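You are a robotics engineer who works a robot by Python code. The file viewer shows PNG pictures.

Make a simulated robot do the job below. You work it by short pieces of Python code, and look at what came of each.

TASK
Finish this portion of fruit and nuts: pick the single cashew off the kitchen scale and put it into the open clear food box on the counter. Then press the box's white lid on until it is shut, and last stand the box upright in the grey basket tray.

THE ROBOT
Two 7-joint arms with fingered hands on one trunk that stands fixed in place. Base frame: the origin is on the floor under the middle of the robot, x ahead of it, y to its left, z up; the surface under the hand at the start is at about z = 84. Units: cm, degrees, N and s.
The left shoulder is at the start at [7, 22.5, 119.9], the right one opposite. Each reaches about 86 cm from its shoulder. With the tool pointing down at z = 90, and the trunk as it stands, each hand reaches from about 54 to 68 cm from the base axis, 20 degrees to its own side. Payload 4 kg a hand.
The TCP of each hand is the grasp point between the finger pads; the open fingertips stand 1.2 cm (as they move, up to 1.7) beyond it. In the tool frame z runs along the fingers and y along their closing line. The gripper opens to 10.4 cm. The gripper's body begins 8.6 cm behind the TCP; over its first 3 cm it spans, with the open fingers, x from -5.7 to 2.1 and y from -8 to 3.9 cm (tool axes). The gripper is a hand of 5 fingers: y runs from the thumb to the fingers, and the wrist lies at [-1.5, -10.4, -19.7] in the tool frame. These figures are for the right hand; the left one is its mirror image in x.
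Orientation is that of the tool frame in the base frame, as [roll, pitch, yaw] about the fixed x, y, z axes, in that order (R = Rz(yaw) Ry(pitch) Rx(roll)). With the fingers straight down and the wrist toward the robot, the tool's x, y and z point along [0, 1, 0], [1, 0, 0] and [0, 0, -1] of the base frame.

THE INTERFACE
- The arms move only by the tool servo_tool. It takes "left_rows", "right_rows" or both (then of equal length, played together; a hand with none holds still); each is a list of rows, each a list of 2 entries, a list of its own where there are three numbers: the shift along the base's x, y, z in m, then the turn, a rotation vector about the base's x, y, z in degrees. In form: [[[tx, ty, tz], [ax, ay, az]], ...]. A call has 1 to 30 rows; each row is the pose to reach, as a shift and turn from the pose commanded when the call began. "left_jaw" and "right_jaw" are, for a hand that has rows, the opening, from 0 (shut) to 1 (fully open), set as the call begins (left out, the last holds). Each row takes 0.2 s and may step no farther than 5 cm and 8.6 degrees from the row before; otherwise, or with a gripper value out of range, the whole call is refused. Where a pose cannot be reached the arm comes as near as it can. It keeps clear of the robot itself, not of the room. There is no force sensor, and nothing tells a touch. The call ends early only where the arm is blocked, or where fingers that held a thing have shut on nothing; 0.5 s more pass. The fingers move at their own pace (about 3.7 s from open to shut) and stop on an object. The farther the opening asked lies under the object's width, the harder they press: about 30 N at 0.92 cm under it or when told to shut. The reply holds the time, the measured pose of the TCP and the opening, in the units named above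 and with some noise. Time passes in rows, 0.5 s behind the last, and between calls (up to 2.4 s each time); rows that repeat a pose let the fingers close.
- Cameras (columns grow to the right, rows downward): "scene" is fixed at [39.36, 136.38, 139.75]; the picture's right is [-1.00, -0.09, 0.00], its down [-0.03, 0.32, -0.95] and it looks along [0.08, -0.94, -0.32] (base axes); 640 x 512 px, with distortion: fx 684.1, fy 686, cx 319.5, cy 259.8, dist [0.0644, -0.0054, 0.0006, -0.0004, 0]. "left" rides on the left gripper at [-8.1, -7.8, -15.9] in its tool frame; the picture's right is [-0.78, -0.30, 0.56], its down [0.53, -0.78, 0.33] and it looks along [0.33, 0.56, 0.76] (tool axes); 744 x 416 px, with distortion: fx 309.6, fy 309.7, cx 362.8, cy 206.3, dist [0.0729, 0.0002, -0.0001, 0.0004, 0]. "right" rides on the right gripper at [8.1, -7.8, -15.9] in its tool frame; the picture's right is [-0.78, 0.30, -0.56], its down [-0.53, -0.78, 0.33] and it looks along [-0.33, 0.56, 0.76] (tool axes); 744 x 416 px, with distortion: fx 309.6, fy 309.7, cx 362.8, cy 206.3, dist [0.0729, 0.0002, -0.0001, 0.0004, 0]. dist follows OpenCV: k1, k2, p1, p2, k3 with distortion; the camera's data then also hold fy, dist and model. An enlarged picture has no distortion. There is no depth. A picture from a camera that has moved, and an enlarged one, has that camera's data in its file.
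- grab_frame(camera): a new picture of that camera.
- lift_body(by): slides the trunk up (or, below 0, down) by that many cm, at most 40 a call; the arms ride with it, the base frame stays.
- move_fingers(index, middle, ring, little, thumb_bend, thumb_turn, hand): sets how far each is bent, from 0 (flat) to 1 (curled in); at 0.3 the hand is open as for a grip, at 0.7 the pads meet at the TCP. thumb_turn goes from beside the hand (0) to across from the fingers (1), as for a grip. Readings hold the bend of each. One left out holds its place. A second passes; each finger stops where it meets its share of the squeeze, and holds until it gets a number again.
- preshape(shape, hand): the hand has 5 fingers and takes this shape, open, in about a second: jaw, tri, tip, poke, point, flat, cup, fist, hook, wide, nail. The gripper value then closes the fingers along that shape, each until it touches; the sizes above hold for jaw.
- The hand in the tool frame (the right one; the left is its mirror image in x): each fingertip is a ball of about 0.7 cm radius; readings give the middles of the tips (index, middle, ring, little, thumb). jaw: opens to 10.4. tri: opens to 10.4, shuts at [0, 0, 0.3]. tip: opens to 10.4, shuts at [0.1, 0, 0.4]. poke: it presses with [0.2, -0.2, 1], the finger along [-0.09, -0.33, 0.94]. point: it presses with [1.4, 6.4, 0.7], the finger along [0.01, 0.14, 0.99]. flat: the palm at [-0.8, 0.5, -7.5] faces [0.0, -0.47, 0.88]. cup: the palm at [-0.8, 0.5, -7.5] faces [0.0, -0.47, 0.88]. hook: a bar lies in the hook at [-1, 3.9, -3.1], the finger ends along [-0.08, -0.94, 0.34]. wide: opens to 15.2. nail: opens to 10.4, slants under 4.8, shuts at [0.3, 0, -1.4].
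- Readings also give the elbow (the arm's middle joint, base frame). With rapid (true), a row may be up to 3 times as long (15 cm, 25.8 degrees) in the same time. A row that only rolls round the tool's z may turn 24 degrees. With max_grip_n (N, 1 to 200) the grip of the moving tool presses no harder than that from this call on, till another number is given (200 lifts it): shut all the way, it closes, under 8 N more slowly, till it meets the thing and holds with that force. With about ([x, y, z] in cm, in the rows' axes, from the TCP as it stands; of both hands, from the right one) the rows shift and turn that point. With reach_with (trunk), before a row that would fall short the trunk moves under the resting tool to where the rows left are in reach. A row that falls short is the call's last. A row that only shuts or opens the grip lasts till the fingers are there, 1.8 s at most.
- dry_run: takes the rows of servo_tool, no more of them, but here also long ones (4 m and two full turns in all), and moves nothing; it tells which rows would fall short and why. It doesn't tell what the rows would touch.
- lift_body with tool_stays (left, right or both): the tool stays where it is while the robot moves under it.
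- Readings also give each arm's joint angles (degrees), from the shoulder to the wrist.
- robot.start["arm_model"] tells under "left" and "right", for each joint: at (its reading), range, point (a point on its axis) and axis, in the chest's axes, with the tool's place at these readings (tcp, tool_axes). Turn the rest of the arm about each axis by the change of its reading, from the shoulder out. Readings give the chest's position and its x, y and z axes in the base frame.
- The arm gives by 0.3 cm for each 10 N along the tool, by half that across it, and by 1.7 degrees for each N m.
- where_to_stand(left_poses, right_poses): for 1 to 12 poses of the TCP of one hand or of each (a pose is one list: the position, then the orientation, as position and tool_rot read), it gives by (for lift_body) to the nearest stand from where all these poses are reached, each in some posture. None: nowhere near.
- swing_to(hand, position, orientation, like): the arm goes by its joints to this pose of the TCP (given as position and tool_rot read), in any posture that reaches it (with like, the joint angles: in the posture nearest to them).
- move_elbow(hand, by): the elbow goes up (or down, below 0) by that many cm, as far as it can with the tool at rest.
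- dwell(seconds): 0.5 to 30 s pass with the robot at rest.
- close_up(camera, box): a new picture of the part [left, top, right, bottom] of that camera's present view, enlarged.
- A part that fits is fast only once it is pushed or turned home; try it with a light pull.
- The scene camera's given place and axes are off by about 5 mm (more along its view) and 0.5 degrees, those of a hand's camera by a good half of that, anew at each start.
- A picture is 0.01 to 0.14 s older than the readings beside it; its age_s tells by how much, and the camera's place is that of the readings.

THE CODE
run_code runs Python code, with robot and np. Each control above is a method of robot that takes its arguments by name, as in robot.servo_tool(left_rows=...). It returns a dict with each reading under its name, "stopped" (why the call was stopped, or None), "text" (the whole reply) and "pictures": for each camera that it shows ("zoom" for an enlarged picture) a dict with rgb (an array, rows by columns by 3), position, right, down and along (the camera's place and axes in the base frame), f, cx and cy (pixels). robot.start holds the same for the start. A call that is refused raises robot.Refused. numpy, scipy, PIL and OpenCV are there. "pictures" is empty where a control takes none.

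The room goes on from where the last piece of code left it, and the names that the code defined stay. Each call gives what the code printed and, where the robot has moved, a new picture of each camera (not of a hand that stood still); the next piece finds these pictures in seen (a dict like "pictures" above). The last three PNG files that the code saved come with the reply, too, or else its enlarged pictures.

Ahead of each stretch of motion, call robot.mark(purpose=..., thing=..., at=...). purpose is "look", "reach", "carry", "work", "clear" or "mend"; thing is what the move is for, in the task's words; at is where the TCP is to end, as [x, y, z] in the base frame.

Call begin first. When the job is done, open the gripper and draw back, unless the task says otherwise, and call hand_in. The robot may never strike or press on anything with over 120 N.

Request:
begin()

```text
The code runs in /workdir/runs/start0.
t: 0.0
left_position: [35.53, 48.2, 116.55]
left_tool_rot: [-180.0, 0.1, 89.9]
left_finger_gap: 10.37
left_shape: jaw
left_bend: [0.3, 0.3, 0.3, 0.3, 0.3, 0.97]
left_fingertips: [[-0.56, 5.77, 0.26], [1.07, 5.93, 0.4], [2.87, 5.94, 0.04], [4.26, 5.64, -1.91], [-0.03, -5.89, 0.22]]
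left_joint angles: [-23.3, 74.6, 70.5, 117.9, 87.6, -101.7, 13.5]
left_elbow: [4.87, 54.88, 113.07]
right_position: [56.09, 2.04, 113.46]
right_tool_rot: [-180.0, 0.0, 90.1]
right_finger_gap: 10.38
right_shape: jaw
right_bend: [0.3, 0.3, 0.3, 0.3, 0.3, 0.97]
right_fingertips: [[0.55, 5.83, 0.34], [-1.11, 5.89, 0.39], [-2.82, 5.88, -0.02], [-4.36, 5.62, -1.89], [0.05, -5.8, 0.18]]
right_joint angles: [101.1, 14.8, -80.2, 93.2, -114.8, 93.8, -104.6]
right_elbow: [38.71, -29.01, 126.64]
trunk travel left (down, up): [-69.4, 24.6]
chest position: [-0.01, -0.1, 119.96]
chest axes: [[1.0, -0.0002, -0.0002], [0.0002, 1.0, -0.0002], [0.0002, 0.0002, 1.0]]
at 0 s; pictures: scene, right, left
```

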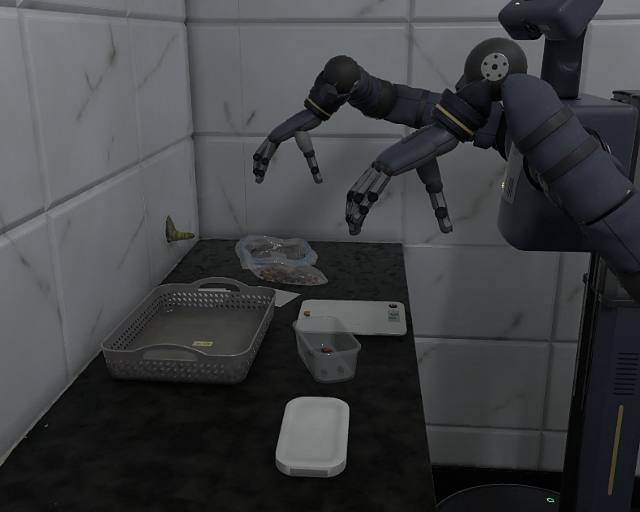

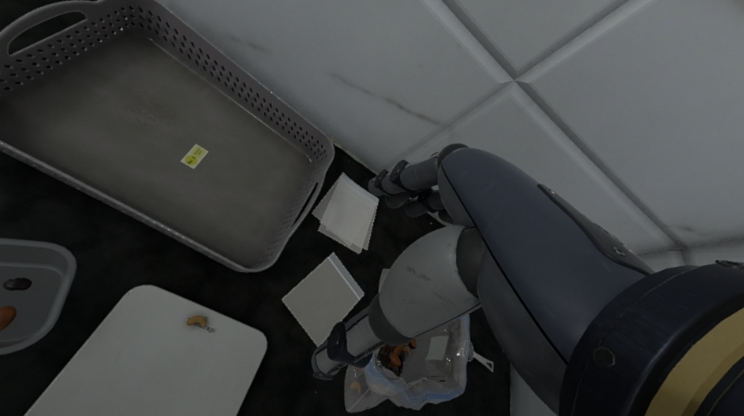

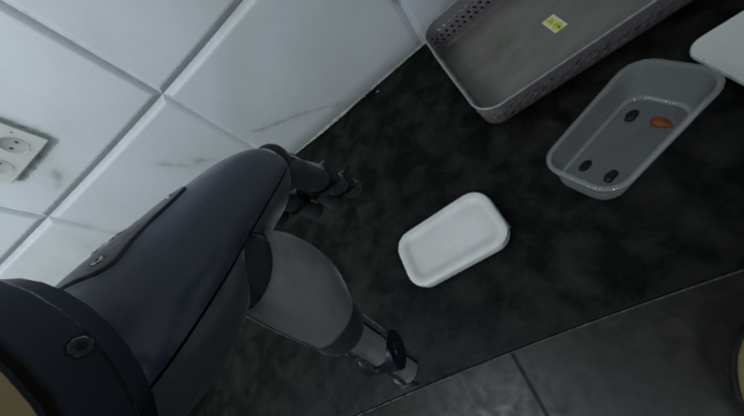

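```python
import json
s=robot.start
for k,v in s.items():
    if k not in('pictures','text'): print(k,v)
for c,p in s['pictures'].items():
    print(c,{k:v for k,v in p.items() if k!='rgb'})
from PIL import Image
z1=robot.close_up(camera='scene',box=[270,280,430,408])
z2=robot.close_up(camera='scene',box=[250,380,380,484])
z3=robot.close_up(camera='scene',box=[90,250,290,410])
print({k:v for k,v in z1['pictures']['zoom'].items() if k!='rgb'}, z1['pictures']['zoom']['rgb'].shape)
```

```text
stopped None
t 0.0
left_position [35.53, 48.2, 116.55]
left_tool_rot [-180.0, 0.1, 89.9]
left_finger_gap 10.37
left_shape jaw
left_bend [0.3, 0.3, 0.3, 0.3, 0.3, 0.97]
left_fingertips [[-0.56, 5.77, 0.26], [1.07, 5.93, 0.4], [2.87, 5.94, 0.04], [4.26, 5.64, -1.91], [-0.03, -5.89, 0.22]]
left_joint angles [-23.3, 74.6, 70.5, 117.9, 87.6, -101.7, 13.5]
left_elbow [4.87, 54.88, 113.07]
right_position [56.09, 2.04, 113.46]
right_tool_rot [-180.0, 0.0, 90.1]
right_finger_gap 10.38
right_shape jaw
right_bend [0.3, 0.3, 0.3, 0.3, 0.3, 0.97]
right_fingertips [[0.55, 5.83, 0.34], [-1.11, 5.89, 0.39], [-2.82, 5.88, -0.02], [-4.36, 5.62, -1.89], [0.05, -5.8, 0.18]]
right_joint angles [101.1, 14.8, -80.2, 93.2, -114.8, 93.8, -104.6]
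right_elbow [38.71, -29.01, 126.64]
trunk travel left (down, up) [-69.4, 24.6]
chest position [-0.01, -0.1, 119.96]
chest axes [[1.0, -0.0002, -0.0002], [0.0002, 1.0, -0.0002], [0.0002, 0.0002, 1.0]]
arm_model {'left': {'at': [-23.27, 74.57, 70.49, 117.93, 87.61, -101.74, 13.55], 'range': [[-66.0, 170.0], [-23.0, 147.0], [-147.0, 147.0], [2.0, 144.0], [-164.0, 164.0], [-115.0, 115.0], [-172.0, 172.0]], 'point': [[6.98, 15.48, 0.01], [6.98, 22.48, 0.01], [5.94, 32.02, -2.41], [4.85, 54.79, -6.64], [11.6, 54.44, 0.88], [25.04, 49.59, 16.39], [28.35, 49.59, 11.99]], 'axis': [[0.0, -1.0, -0.0002], [0.9187, 0.0001, -0.3949], [0.1051, -0.964, 0.2443], [0.7389, -0.0887, -0.6679], [-0.6373, 0.2301, -0.7355], [-0.188, -0.972, -0.1412], [-0.602, 0.0004, 0.7985]], 'slides': [False, False, False, False, False, False, False], 'tcp': [35.49, 48.09, -3.34], 'tool_axes': [[0.001, 1.0, 0.0002], [1.0, -0.001, 0.0003], [0.0003, 0.0002, -1.0]]}, 'right': {'at': [101.11, 14.82, -80.18, 93.19, -114.78, 93.83, -104.64], 'range': [[-66.0, 170.0], [-23.0, 147.0], [-147.0, 147.0], [2.0, 144.0], [-164.0, 164.0], [-115.0, 115.0], [-172.0, 172.0]], 'point': [[6.98, -15.52, 0.0], [6.98, -22.52, 0.0], [16.37, -25.06, 1.85], [38.71, -29.06, 6.59], [42.23, -19.89, 9.02], [45.63, 0.46, 13.35], [48.94, 0.46, 8.95]], 'axis': [[0.0, -1.0, -0.0002], [0.1928, 0.0002, -0.9812], [0.9486, -0.2559, 0.1864], [-0.2328, -0.165, 0.9584], [0.1613, 0.9653, 0.2054], [-0.7731, 0.2529, -0.5816], [0.6013, 0.0003, -0.7991]], 'slides': [False, False, False, False, False, False, False], 'tcp': [56.06, 1.96, -6.38], 'tool_axes': [[0.0, 1.0, 0.0004], [1.0, 0.0, -0.0007], [-0.0007, 0.0004, -1.0]]}}
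scene {'position': array([ 39.36, 136.38, 139.75]), 'right': array([-0.9961, -0.0877,  0.    ]), 'down': array([-0.0278,  0.3154, -0.9486]), 'along': array([ 0.0832, -0.9449, -0.3166]), 'f': 684.1, 'cx': 319.5, 'cy': 259.8, 'fy': 686.0, 'dist': array([ 0.0644, -0.0054,  0.0006, -0.0004,  0.    ]), 'model': 'radial', 'age_s': 0.03}
right {'position': array([ 48.41,   9.87, 129.45]), 'right': array([ 0.2964, -0.7758,  0.5569]), 'down': array([-0.7773, -0.5348, -0.3314]), 'along': array([ 0.555 , -0.3347, -0.7616]), 'f': 309.6, 'cx': 362.8, 'cy': 206.3, 'fy': 309.7, 'dist': array([ 0.0729,  0.0002, -0.0001,  0.0004,  0.    ]), 'model': 'radial', 'age_s': 0.052}
left {'position': array([ 27.65,  40.02, 132.47]), 'right': array([-0.2978, -0.7758, -0.5563]), 'down': array([-0.7756,  0.5363, -0.3328]), 'along': array([ 0.5565,  0.3323, -0.7614]), 'f': 309.6, 'cx': 362.8, 'cy': 206.3, 'fy': 309.7, 'dist': array([ 0.0729,  0.0002, -0.0001,  0.0004,  0.    ]), 'model': 'radial', 'age_s': 0.03}
{'position': array([ 39.36, 136.38, 139.75]), 'right': array([-0.9961, -0.0877,  0.    ]), 'down': array([-0.0278,  0.3154, -0.9486]), 'along': array([ 0.0832, -0.9449, -0.3166]), 'f': 2740.8, 'cx': 198.0, 'cy': -79.3, 'age_s': 0.03} (512, 640, 3)
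at 0 s; pictures: 002_zoom.png, 003_zoom.png, 004_zoom.png
```

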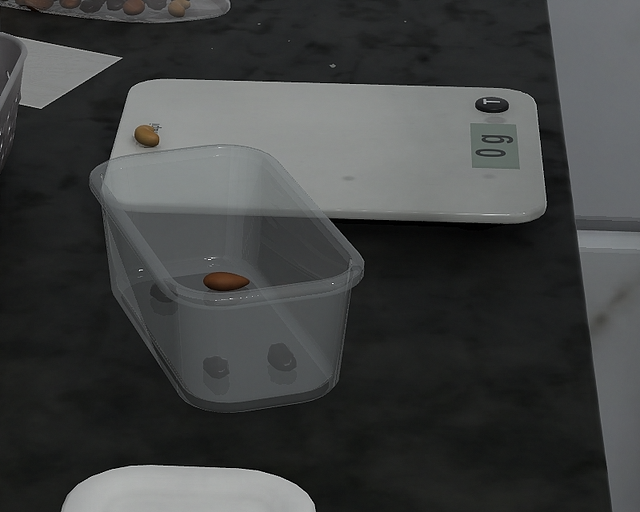

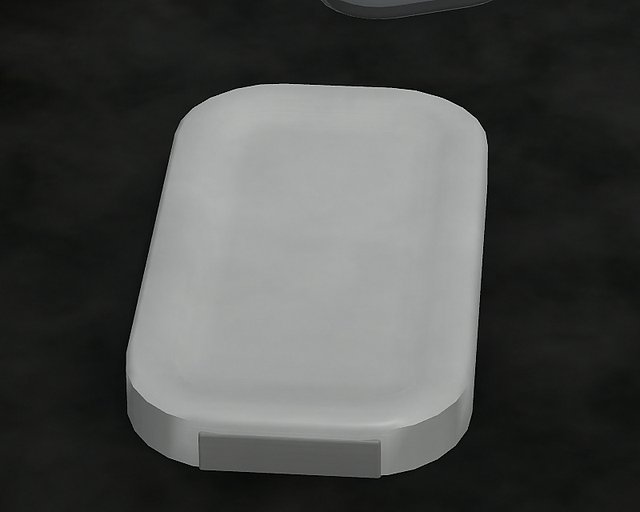

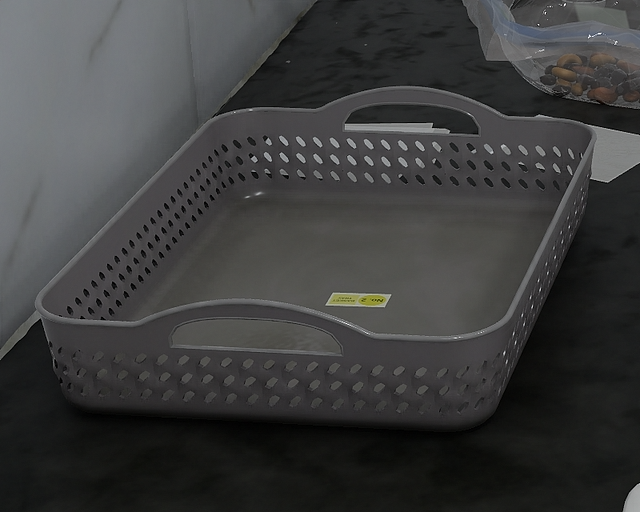

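```python
zr1=robot.close_up(camera='right',box=[150,285,274,355])
zl1=robot.close_up(camera='left',box=[480,48,744,210])
zl2=robot.close_up(camera='left',box=[350,180,560,298])
for z in (zr1,zl1,zl2):
    print({k:v for k,v in z['pictures']['zoom'].items() if k!='rgb'}, z['pictures']['zoom']['rgb'].shape)
```

```text
{'position': array([ 48.41,   9.87, 129.45]), 'right': array([ 0.2964, -0.7758,  0.5569]), 'down': array([-0.7773, -0.5348, -0.3314]), 'along': array([ 0.555 , -0.3347, -0.7616]), 'f': 1854.6, 'cx': 1247.9, 'cy': -455.2, 'age_s': 0.052} (417, 744, 3)
{'position': array([ 27.65,  40.02, 132.47]), 'right': array([-0.2978, -0.7758, -0.5563]), 'down': array([-0.7756,  0.5363, -0.3328]), 'along': array([ 0.5565,  0.3323, -0.7614]), 'f': 819.0, 'cx': -222.3, 'cy': 407.0, 'age_s': 0.03} (417, 744, 3)
{'position': array([ 27.65,  40.02, 132.47]), 'right': array([-0.2978, -0.7758, -0.5563]), 'down': array([-0.7756,  0.5363, -0.3328]), 'along': array([ 0.5565,  0.3323, -0.7614]), 'f': 1099.6, 'cx': 54.4, 'cy': 93.3, 'age_s': 0.03} (417, 744, 3)
at 0 s; pictures: 005_zoom.png, 006_zoom.png, 007_zoom.png
```

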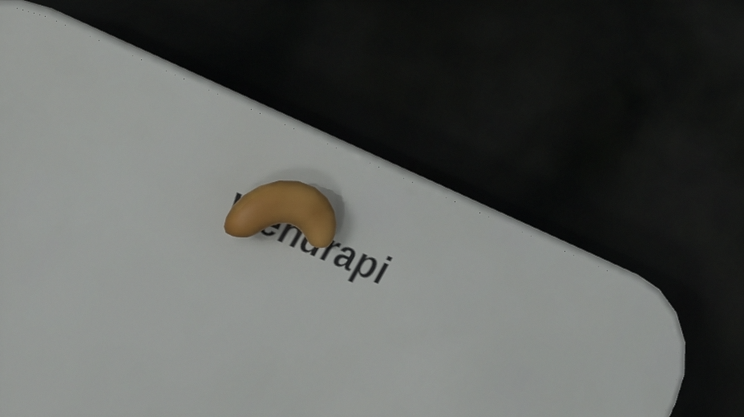

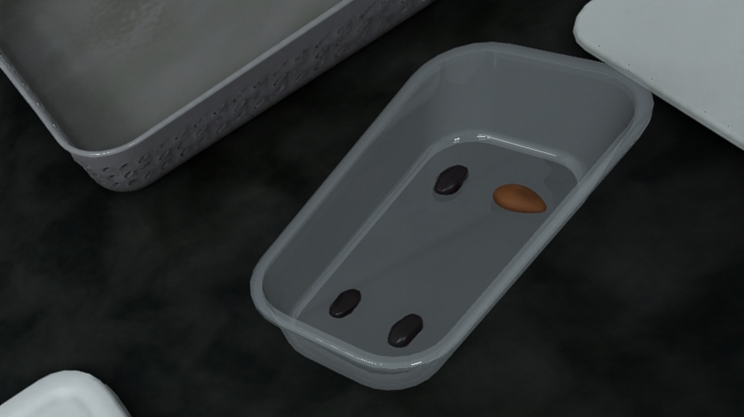

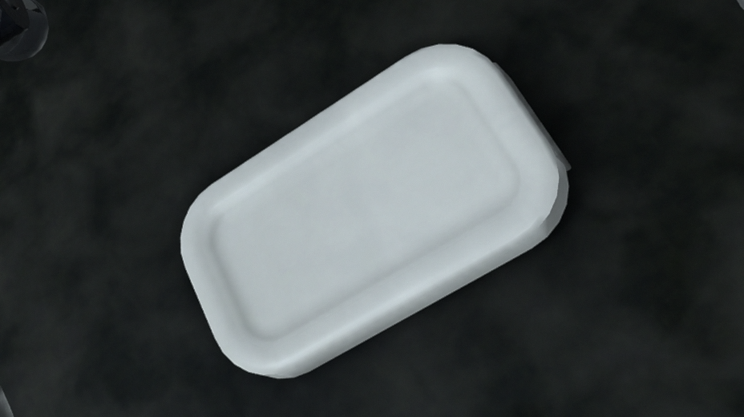

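```python
import cv2
from scipy.spatial.transform import Rotation as Rot
from scipy.optimize import least_squares
np.set_printoptions(precision=2,suppress=True,linewidth=150)
def Z(z): return z['pictures']['zoom']
def ray(p,u,v):
    f=p['f'];fy=p.get('fy',f)
    if 'dist' in p and p['dist'] is not None:
        K=np.array([[f,0,p['cx']],[0,fy,p['cy']],[0,0,1.]])
        x,y=cv2.undistortPoints(np.array([[[u,v]]],float),K,np.array(p['dist'])).ravel()
    else: x,y=(u-p['cx'])/f,(v-p['cy'])/fy
    d=np.array(p['right'])*x+np.array(p['down'])*y+np.array(p['along'])
    return np.array(p['position'],float),d/np.linalg.norm(d)
def onz(p,u,v,z):
    o,d=ray(p,u,v); return o+d*(z-o[2])/d[2]
def proj(p,P):
    P=np.atleast_2d(P)-np.array(p['position'])
    x=P@p['right'];y=P@p['down'];z=P@p['along'];x=x/z;y=y/z
    if 'dist' in p and p['dist'] is not None:
        k1,k2,p1,p2,k3=p['dist'];r2=x*x+y*y;c=1+k1*r2+k2*r2*r2
        x,y=x*c+2*p1*x*y+p2*(r2+2*x*x),y*c+p1*(r2+2*y*y)+2*p2*x*y
    return np.stack([x*p['f']+p['cx'],y*p.get('fy',p['f'])+p['cy']],1)
def tri(*obs):
    A=np.zeros((3,3));b=np.zeros(3);rs=[ray(*o) for o in obs]
    for o,d in rs:
        M=np.eye(3)-np.outer(d,d);A+=M;b+=M@o
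    X=np.linalg.solve(A,b)
    return X,[round(float(np.linalg.norm(np.cross(X-o,d))),2) for o,d in rs]
S0,R0,L0=[robot.start['pictures'][c] for c in('scene','right','left')]
print('cashew',tri((Z(z1),147,136),(Z(zr1),282,208)))
print('almond',tri((Z(z1),226,282),(Z(zl1),519,199)))
print('rais1',tri((Z(z1),217,366),(Z(zl1),345,303)))
print('rais2',tri((Z(z1),282,356),(Z(zl1),405,331)))
print('rais3',tri((Z(z1),164,292),(Z(zl1),451,180),(R0,17,284)))
print('label',tri((Z(z3),359,300),(L0,554,23),(R0,194,156)))
print('label LR',tri((L0,554,23),(R0,194,156)))
print('rais3 LR',tri((Z(zl1),451,180),(R0,17,284)))
```

```text
cashew (array([53.39,  5.13, 83.85]), [0.2, 0.2])
almond (array([48.36, 18.41, 82.1 ]), [0.06, 0.06])
rais1 (array([48.03, 27.64, 82.48]), [0.07, 0.07])
rais2 (array([45.12, 26.51, 82.48]), [0.16, 0.16])
rais3 (array([50.83, 20.71, 82.96]), [0.43, 0.61, 0.46])
label (array([72.72, 17.11, 82.43]), [0.46, 0.72, 0.43])
label LR (array([71.69, 17.18, 84.18]), [0.13, 0.13])
rais3 LR (array([50.4 , 20.69, 84.26]), [0.23, 0.23])
at 0 s; pictures: none, as the robot has not moved
```

```python
def zoom(cam,u,v,k=6):
    W,H=(640,512) if cam=='scene' else (744,416)
    w,h=W/k,H/k
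    l=min(max(u-w/2,0),W-w);t=min(max(v-h/2,0),H-h)
    return Z(robot.close_up(camera=cam,box=[int(l),int(t),int(l+w),int(t+h)]))
a1=zoom('scene',202,344);a2=zoom('left',554,23);a3=zoom('right',194,156)
```

```text
at 0 s; pictures: 008_zoom.png, 009_zoom.png, 010_zoom.png
```

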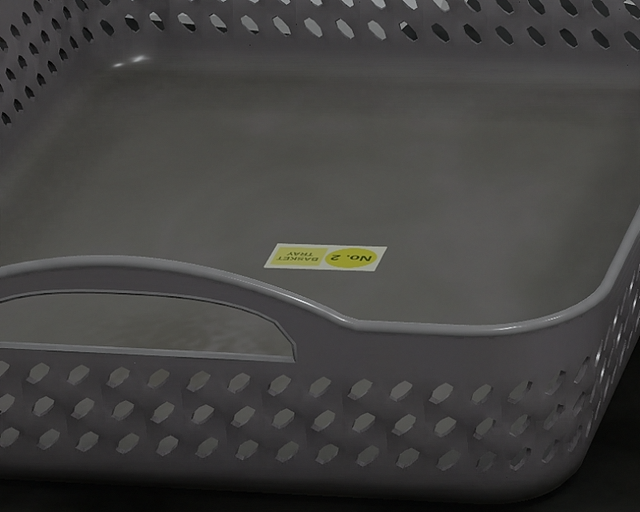

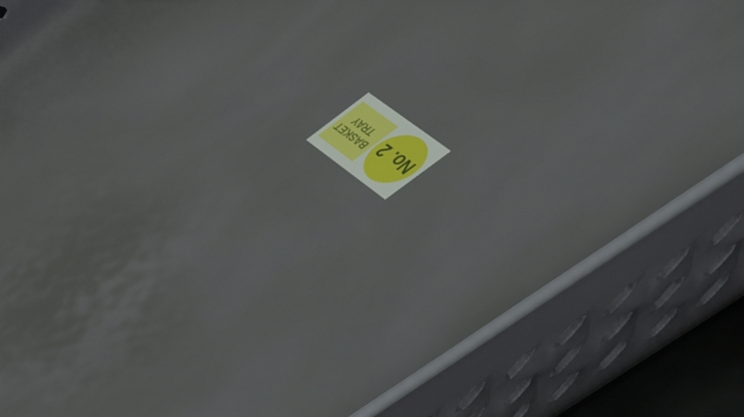

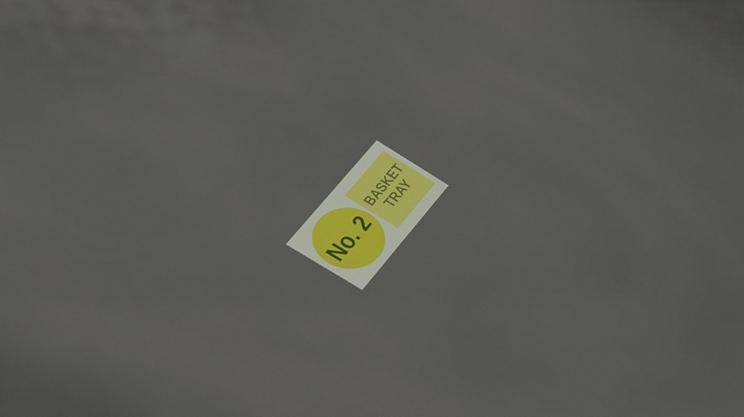

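```python
b1=zoom('scene',326,350);b2=zoom('left',640,118,4);b3=zoom('right',30,295,3.3)
```

```text
at 0 s; pictures: 011_zoom.png, 012_zoom.png, 013_zoom.png
```

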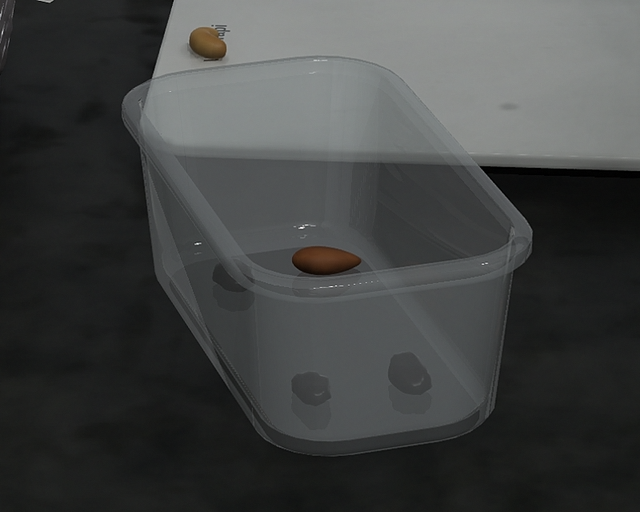

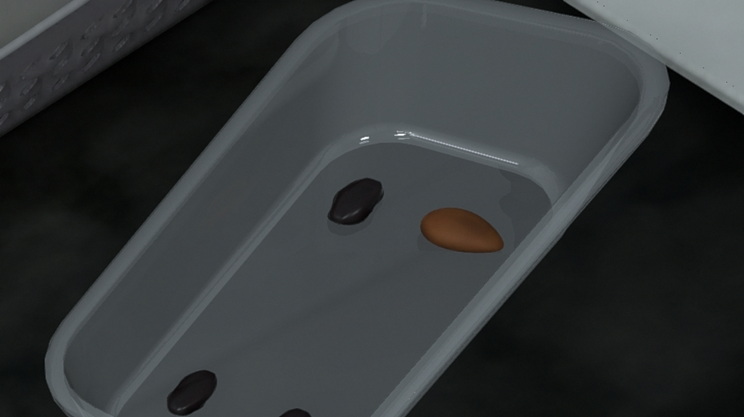

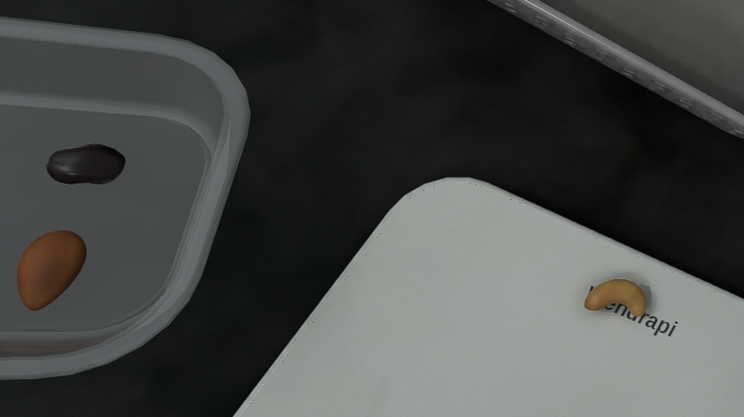

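```python
def Rm(rpy): return Rot.from_euler('xyz',rpy,degrees=True).as_matrix()
def tips(r,h): return np.array(r[h+'_position'])+np.array(r[h+'_fingertips'])@Rm(r[h+'_tool_rot']).T
def draw(p,pts=None,name='o.png',rad=None,lines=None,gain=1.0,scale=1):
    im=np.clip(p['rgb'].astype(float)*gain,0,255).astype(np.uint8).copy()
    if scale!=1: im=cv2.resize(im,None,fx=scale,fy=scale,interpolation=cv2.INTER_CUBIC)
    T=lambda q:(q+0.5)*scale-0.5
    if pts is not None:
        pts=np.atleast_2d(pts)
        for P,q in zip(pts,proj(p,pts)):
            q=T(q)
            r=2 if rad is None else rad*p['f']/((P-p['position'])@p['along'])*scale
            cv2.circle(im,(int(q[0]*16),int(q[1]*16)),int(r*16),(255,0,0),1,cv2.LINE_AA,4)
    cols=[(0,255,0),(255,0,0),(0,160,255),(255,255,0)]
    for i,l in enumerate(lines or []):
        q=T(proj(p,l));cv2.polylines(im,[(q*16).astype(np.int32)],False,cols[i%4],1,cv2.LINE_AA,4)
    Image.fromarray(im).save(name)
c1=zoom('scene',287,160);c2=zoom('scene',398,205,5)
draw(c1,tips(s,'right'),'c1.png',0.7,gain=1.8);draw(c2,tips(s,'left'),'c2.png',0.7,gain=1.8)
```

```text
at 0 s; pictures: c1.png, c2.png
```

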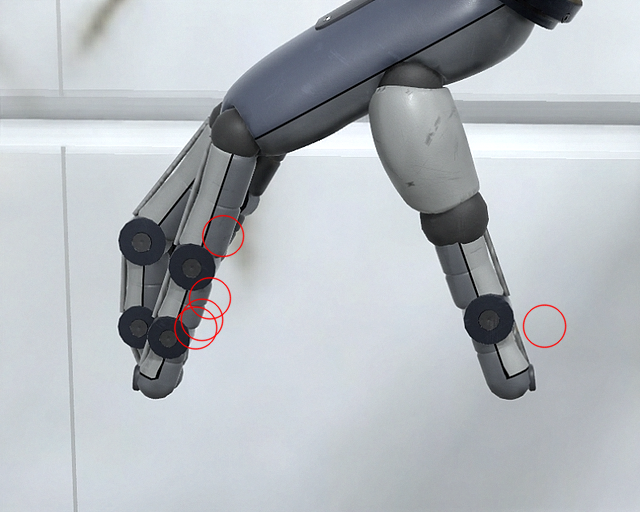

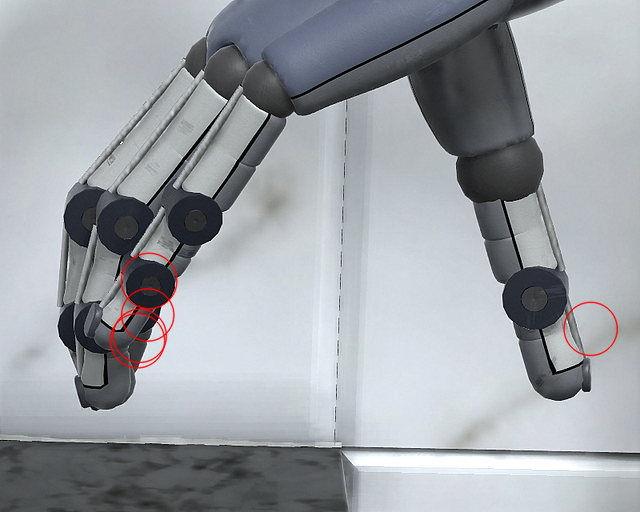

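```python
d1=zoom('right',360,280,1.8);d2=zoom('left',370,280,1.8)
draw(d1,tips(s,'right'),'d1.png',0.7,gain=2.5,scale=2);draw(d2,tips(s,'left'),'d2.png',0.7,gain=2.5,scale=2)
```

```text
at 0 s; pictures: d1.png, d2.png
```

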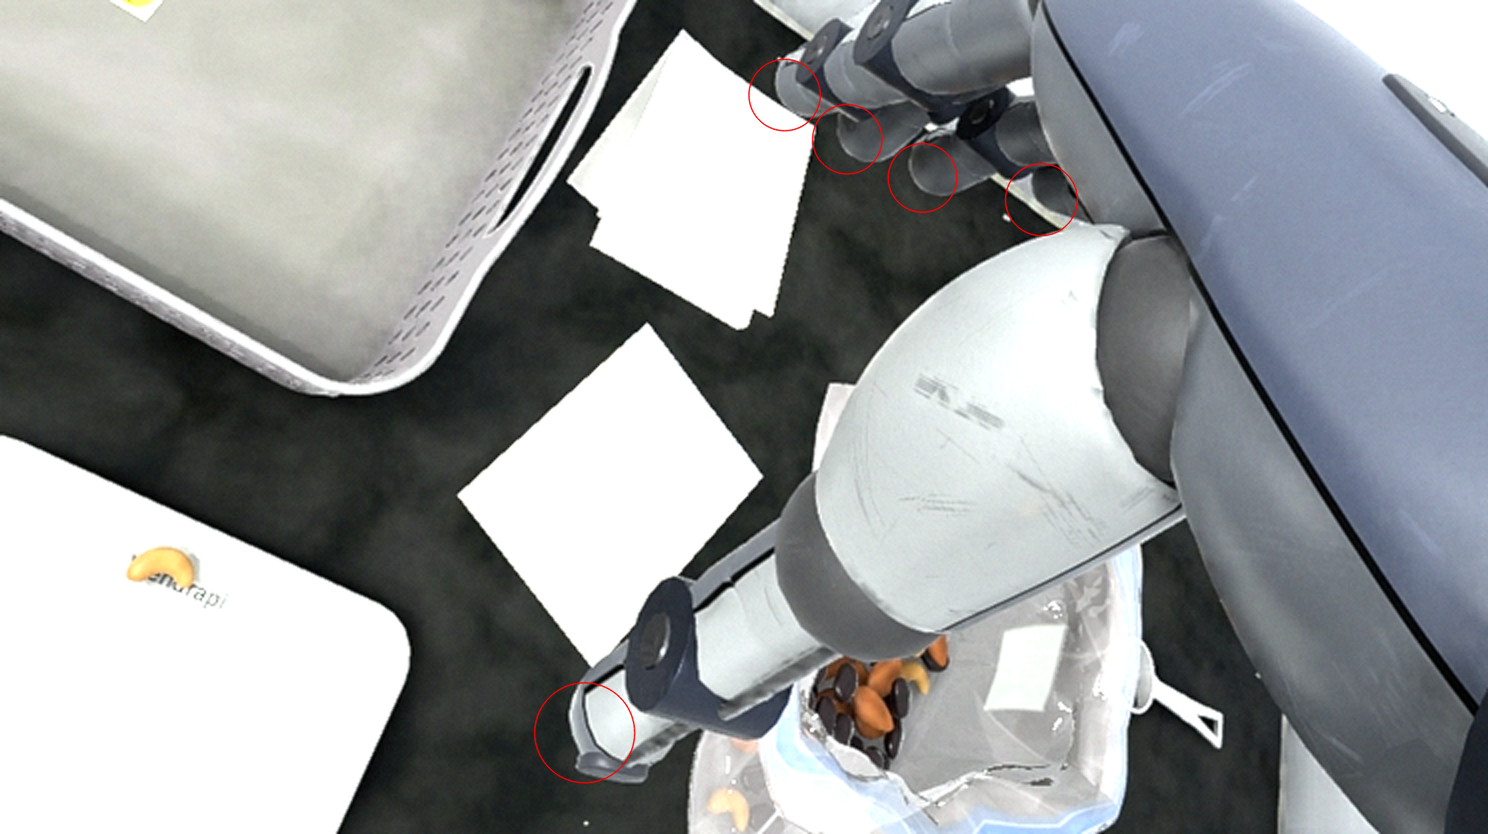

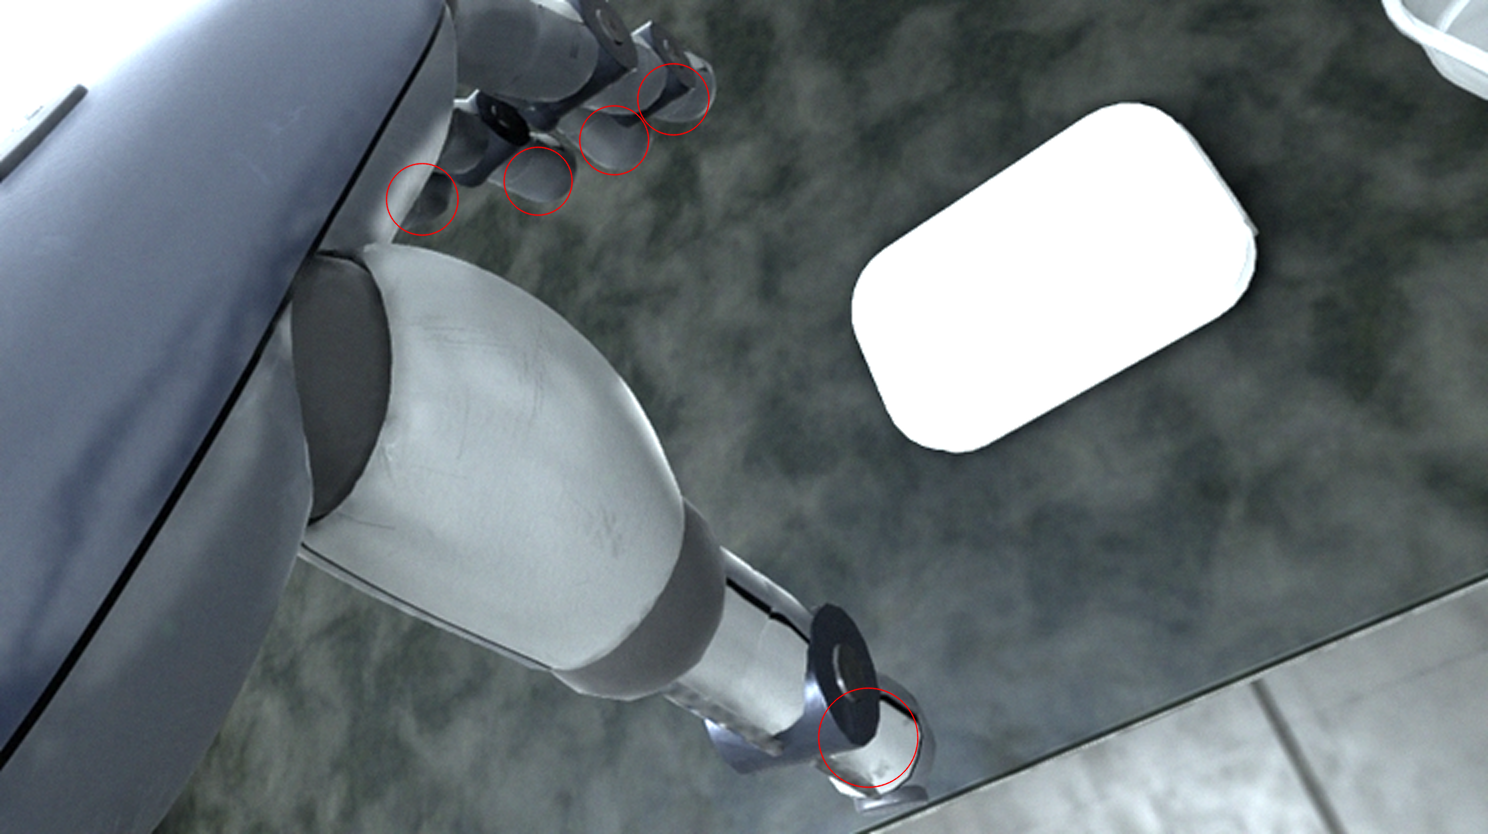

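```python
CAL={'scene':np.zeros(6),'left':np.zeros(6),'right':np.zeros(6)}
def cor(p,cam,cal=None):
    c=(cal or CAL)[cam]
    A=np.stack([p['right'],p['down'],p['along']],1)
    U,_,Vt=np.linalg.svd(A);A=U@Vt
    B=A@Rot.from_rotvec(c[3:],degrees=True).as_matrix()
    q=dict(p);q['position']=np.array(p['position'])+A@c[:3];q['right'],q['down'],q['along']=B.T
    return q
tr,tl=tips(s,'right'),tips(s,'left')
h=lambda u,v:((u+.5)/2-.5,(v+.5)/2-.5)
known=[('scene',c1,tr[4],(511,376),3),('scene',c1,tr[0],(158,376),3),('scene',c2,tl[4],(557,374),3),('scene',c2,tl[2],(107,383),4),
 ('right',d1,tr[0],h(808,84),3),('right',d1,tr[1],h(870,130),3),('right',d1,tr[2],h(943,164),3),('right',d1,tr[4],h(620,722),4),
 ('left',d2,tl[0],h(684,90),3),('left',d2,tl[1],h(617,138),3),('left',d2,tl[2],h(542,172),3),('left',d2,tl[4],h(882,742),4)]
feat={'l1':[('scene',a1,(375,271),1.5),('left',a2,(385,199),2),('right',a3,(286,244),2)],
'l2':[('scene',a1,(387,247),1.5),('left',a2,(451,151),2),('right',a3,(362,290),2)],
'l3':[('scene',a1,(264,267),1.5),('left',a2,(306,139),2),('right',a3,(377,140),2)],
'l4':[('scene',a1,(277,243),1.5),('left',a2,(369,92),2),('right',a3,(449,185),2)],
'alm':[('scene',b1,(325,260),2),('left',b2,(461,230),2),('right',b3,(51,269),2)],
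'r3':[('scene',b1,(232,276),4),('left',b2,(356,201),2),('right',b3,(86,164),2)],
'r1':[('scene',b1,(311,388),2),('left',Z(zl1),(345,303),1.5)],
'r2':[('scene',b1,(409,373),2),('left',Z(zl1),(405,331),1.5)],
'cas':[('scene',b1,(208,43),3),('right',Z(zr1),(281,211),4)],
'pap':[('scene',Z(z1),(41,108),2),('right',d1,h(457,495),1)]}
def BA(verbose=True):
    names=list(feat)
    X0=[tri(*[(cor(p,c),*uv) for c,p,uv,sg in feat[n]])[0] for n in names]
    def un(x): return {'scene':x[:6],'left':x[6:12],'right':x[12:18]},x[18:].reshape(-1,3)
    def res(x):
        cal,X=un(x);r=[cal['scene']/[.5,.5,1,.5,.5,.5],cal['left']/.3,cal['right']/.3]
        for c,p,P,uv,sg in known: r.append((proj(cor(p,c,cal),P)[0]-uv)/sg)
        for n,P in zip(names,X):
            for c,p,uv,sg in feat[n]: r.append((proj(cor(p,c,cal),P)[0]-uv)/sg)
        return np.concatenate(r)
    o=least_squares(res,np.concatenate([CAL['scene'],CAL['left'],CAL['right'],np.ravel(X0)]))
    cal,X=un(o.x);CAL.update(cal)
    sd=np.sqrt(np.diag(np.linalg.inv(o.jac.T@o.jac)))[18:].reshape(-1,3)
    if verbose:
        print(cal,o.cost);print(o.fun)
        for n,P,e in zip(names,X,sd): print(n,P,e)
    return dict(zip(names,X))
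F=BA()
```

```text
{'scene': array([ 0.14, -0.34, -0.14,  0.53,  0.42,  0.09]), 'left': array([-0.14,  0.04,  0.3 , -0.17, -0.01,  0.04]), 'right': array([-0.35,  0.14, -0.17, -0.1 , -0.29,  0.01])} 7.51838711629515
[ 0.28 -0.68 -0.14  1.05  0.84  0.19 -0.47  0.13  1.02 -0.58 -0.03  0.13 -1.17  0.48 -0.57 -0.32 -0.96  0.02 -0.61 -0.4   0.99  0.27  0.17 -0.55
 -0.26  0.51 -0.09  0.31 -0.12 -0.03  0.15  0.72 -0.39 -1.07 -0.73  0.45  0.42 -0.61  0.07  0.63 -0.11 -0.11 -0.27 -0.11  0.23  0.11 -0.13  0.02
  0.21  0.   -0.07  0.13  0.18 -0.15 -0.22 -0.09  0.34  0.15 -0.1  -0.12  0.29  0.07 -0.15  0.06  0.23 -0.16 -0.34  0.18  0.24 -0.15 -0.22  0.03
  0.13 -0.03 -0.42 -0.19  0.07  0.44 -0.02 -0.01  0.01  0.03  0.33  0.15 -0.17 -0.43 -0.49 -0.05 -0.11  0.32  0.09  0.02  0.02 -0.05]
l1 [69.57 18.51 84.  ] [0.13 0.13 0.16]
l2 [69.59 16.65 83.98] [0.13 0.13 0.16]
l3 [73.17 18.52 84.01] [0.14 0.13 0.17]
l4 [73.2  16.66 83.99] [0.14 0.14 0.17]
alm [47.3  19.88 84.6 ] [0.11 0.14 0.15]
r3 [50.07 21.11 84.54] [0.11 0.13 0.17]
r1 [47.07 28.57 84.62] [0.11 0.13 0.16]
r2 [44.23 27.51 84.68] [0.11 0.14 0.16]
cas [52.39  5.74 85.96] [0.12 0.15 0.19]
pap [59.05 -2.81 83.86] [0.14 0.19 0.22]
at 0 s; pictures: none, as the robot has not moved
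```

```python
def rrect(cx,cy,z,yaw,L,W,r,n=12):
    # long axis along direction yaw (deg from base x)
    P=[]
    for sx,sy,a0 in((1,1,0),(-1,1,90),(-1,-1,180),(1,-1,270)):
        for a in np.radians(np.linspace(a0,a0+90,n)):
            P.append([sx*(L/2-r)+r*np.cos(a),sy*(W/2-r)+r*np.sin(a)])
    P.append(P[0]);P=np.array(P);c,s_=np.cos(np.radians(yaw)),np.sin(np.radians(yaw))
    return np.stack([cx+c*P[:,0]-s_*P[:,1],cy+s_*P[:,0]+c*P[:,1],np.full(len(P),z)],1)
def ortho(p,z,x0,x1,y0,y1,k=30,gain=1.5,grid=1):
    # picture up = +x, left = +y
    xs=np.arange(x1,x0,-1/k);ys=np.arange(y1,y0,-1/k)
    X,Y=np.meshgrid(xs,ys,indexing='ij')
    q=proj(p,np.stack([X.ravel(),Y.ravel(),np.full(X.size,z)],1)).astype(np.float32)
    im=cv2.remap(p['rgb'],q[:,0].reshape(X.shape),q[:,1].reshape(X.shape),cv2.INTER_CUBIC)
    im=np.clip(im*float(gain),0,255).astype(np.uint8);ov=im.copy()
    for x in np.arange(np.ceil(x0/grid)*grid,x1,grid):
        v=int(round((x1-x)*k));cv2.line(ov,(0,v),(im.shape[1],v),(0,255,255),1);cv2.putText(im,'%g'%x,(2,v-2),0,.4,(255,60,60),1)
    for y in np.arange(np.ceil(y0/grid)*grid,y1,grid):
        u=int(round((y1-y)*k));cv2.line(ov,(u,0),(u,im.shape[0]),(0,255,255),1);cv2.putText(im,'%g'%y,(u+2,12),0,.4,(255,60,60),1)
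    return cv2.addWeighted(im,.75,ov,.25,0)
Image.fromarray(ortho(cor(Z(zr1),'right'),85.96,49.5,55.5,2.5,9,k=120,grid=.5)).save('o1.png')
draw(Z(zl1),name='o2.png',gain=2,scale=2);draw(b1,name='o3.png',gain=1.6,scale=2)
```

```text
at 0 s; pictures: o1.png, o2.png, o3.png
```

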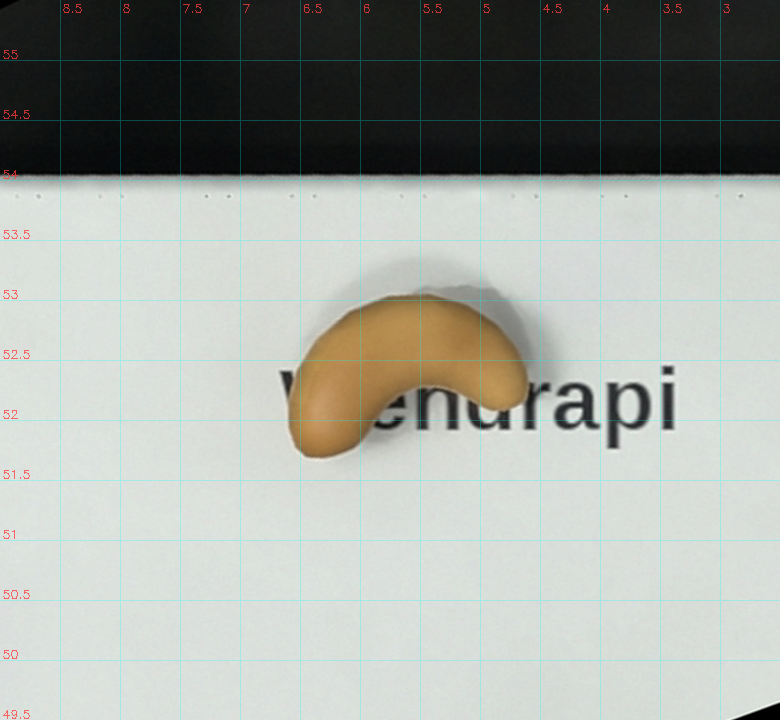

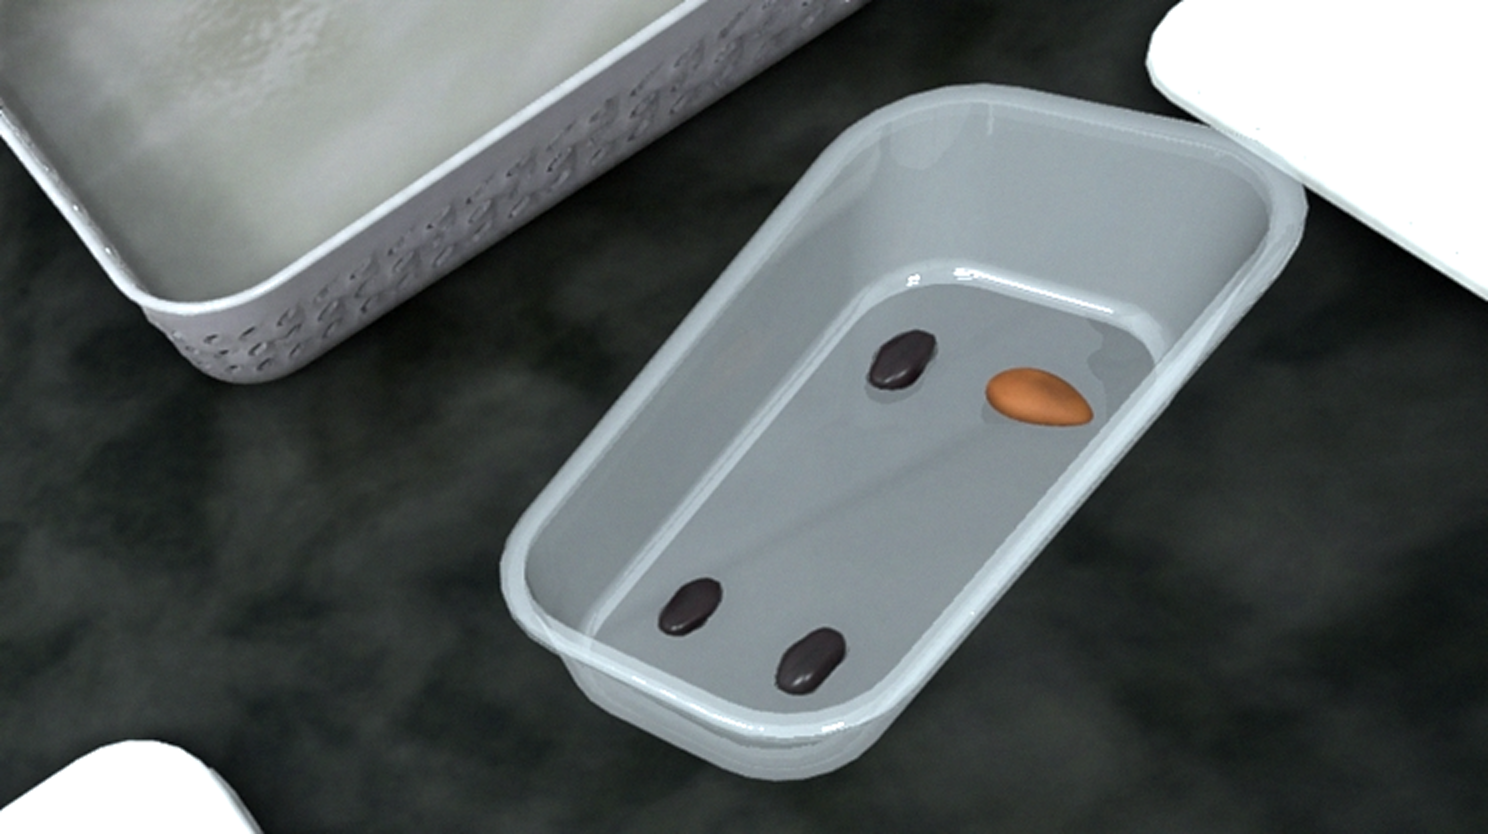

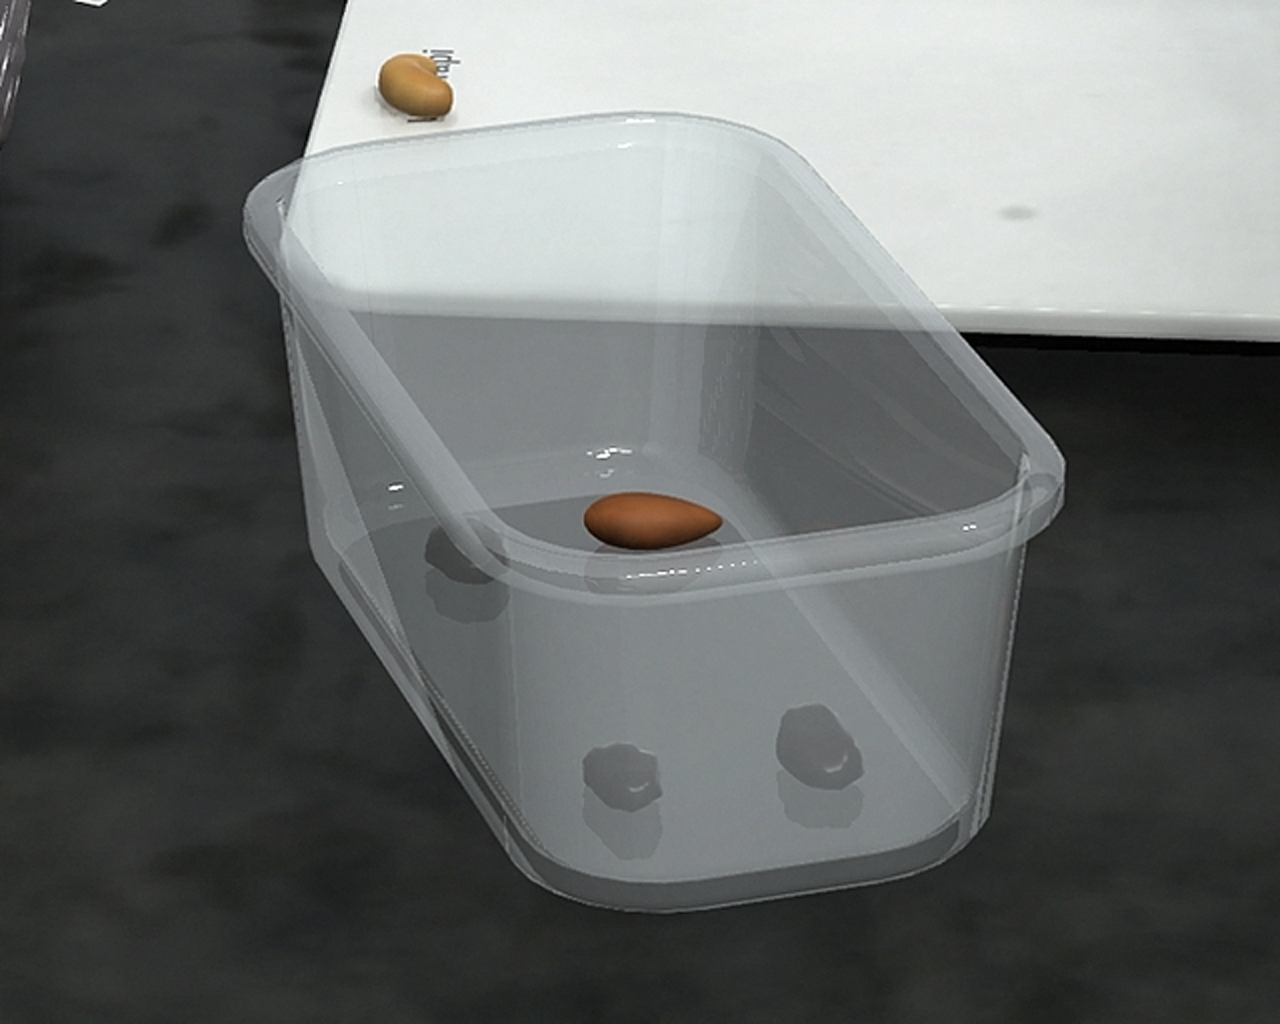

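```python
def sdist(poly,pts):
    # signed distance of pts to convex hull of poly (px)
    from scipy.spatial import ConvexHull
    H=ConvexHull(poly);E=H.equations
    return (np.array(pts)@E[:,:2].T+E[:,2]).max(1)
H2=lambda L:[h(*p) for p in L]
rimL=H2([(500,575),(515,527),(660,349),(820,155),(870,112),(930,88),(985,84),(1100,103),(1200,124),(1290,175),(1307,210),(1290,262),(1150,430),(1000,600),(900,708),(850,735),(790,745),(650,697),(540,645),(510,612)])
rimS=H2([(243,215),(262,180),(310,156),(450,132),(630,111),(700,116),(780,139),(900,272),(1040,423),(1064,465),(1062,505),(1030,540),(950,565),(800,588),(650,606),(560,598),(490,570),(380,430),(255,258)])
rimR=[(0,17),(100,27),(180,38),(220,58),(245,90),(250,120),(230,195),(205,275),(180,320),(130,356),(80,373),(20,379)]
def rimmodel(x): return np.vstack([rrect(x[0],x[1],x[2],x[3],x[4]-.3,x[5]-.3,x[6]-.15),rrect(x[0],x[1],x[2]-.15,*x[3:7]),rrect(x[0],x[1],x[2]-.45,*x[3:7])])
def fit(model,x0,obs):
    def res(x): 
        M=model(x);return np.concatenate([sdist(proj(p,M),pts)/p['f']*((M.mean(0)-p['position'])@p['along']) for p,pts in obs])
    o=least_squares(res,x0,diff_step=1e-5);print(o.x,'rms',np.sqrt(np.mean(o.fun**2)).round(3));return o.x
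box=fit(rimmodel,[47,24,89.5,110,15,9,2],[(cor(Z(zl1),'left'),rimL),(cor(b1,'scene'),rimS),(cor(b3,'right'),rimR)])
def contour(p,thr,seed):
    g=cv2.GaussianBlur(p['rgb'].mean(2),(0,0),.7);m=(g>thr).astype(np.uint8)
    n,lab=cv2.connectedComponents(m);m=(lab==lab[seed[1],seed[0]]).astype(np.uint8)
    c=max(cv2.findContours(m,cv2.RETR_EXTERNAL,cv2.CHAIN_APPROX_NONE)[0],key=len)[:,0,:]
    return c[::8].astype(float)
lS=contour(Z(z2),62,(300,250));lL=contour(Z(zl2),85,(370,200))
def lidmodel(x): return np.vstack([rrect(x[0],x[1],x[2],x[3],x[4]-.5,x[5]-.5,x[6]-.25),rrect(x[0],x[1],x[2]-.2,*x[3:7]),rrect(x[0],x[1],x[7],*x[3:7])])
lid=fit(lidmodel,[46,50,85,90,15.5,9.5,2.3,83.85],[(cor(Z(z2),'scene'),lS),(cor(Z(zl2),'left'),lL)])
draw(cor(Z(z2),'scene'),name='o1.png',lines=np.split(lidmodel(lid),3),scale=2)
draw(cor(Z(zl2),'left'),name='o2.png',lines=np.split(lidmodel(lid),3),scale=2)
draw(cor(b1,'scene'),name='o3.png',lines=np.split(rimmodel(box),3)+[rrect(box[0],box[1],83.9,box[3],box[4]-1.8,box[5]-1.8,1.6)],gain=1.5,scale=2)
```

```text
[ 47.16  24.27  89.88 112.28  16.41   9.11   2.71] rms 0.042
[47.   49.06 86.53 90.62 16.72  9.55  2.9  83.87] rms 0.088
at 0 s; pictures: o1.png, o2.png, o3.png
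```

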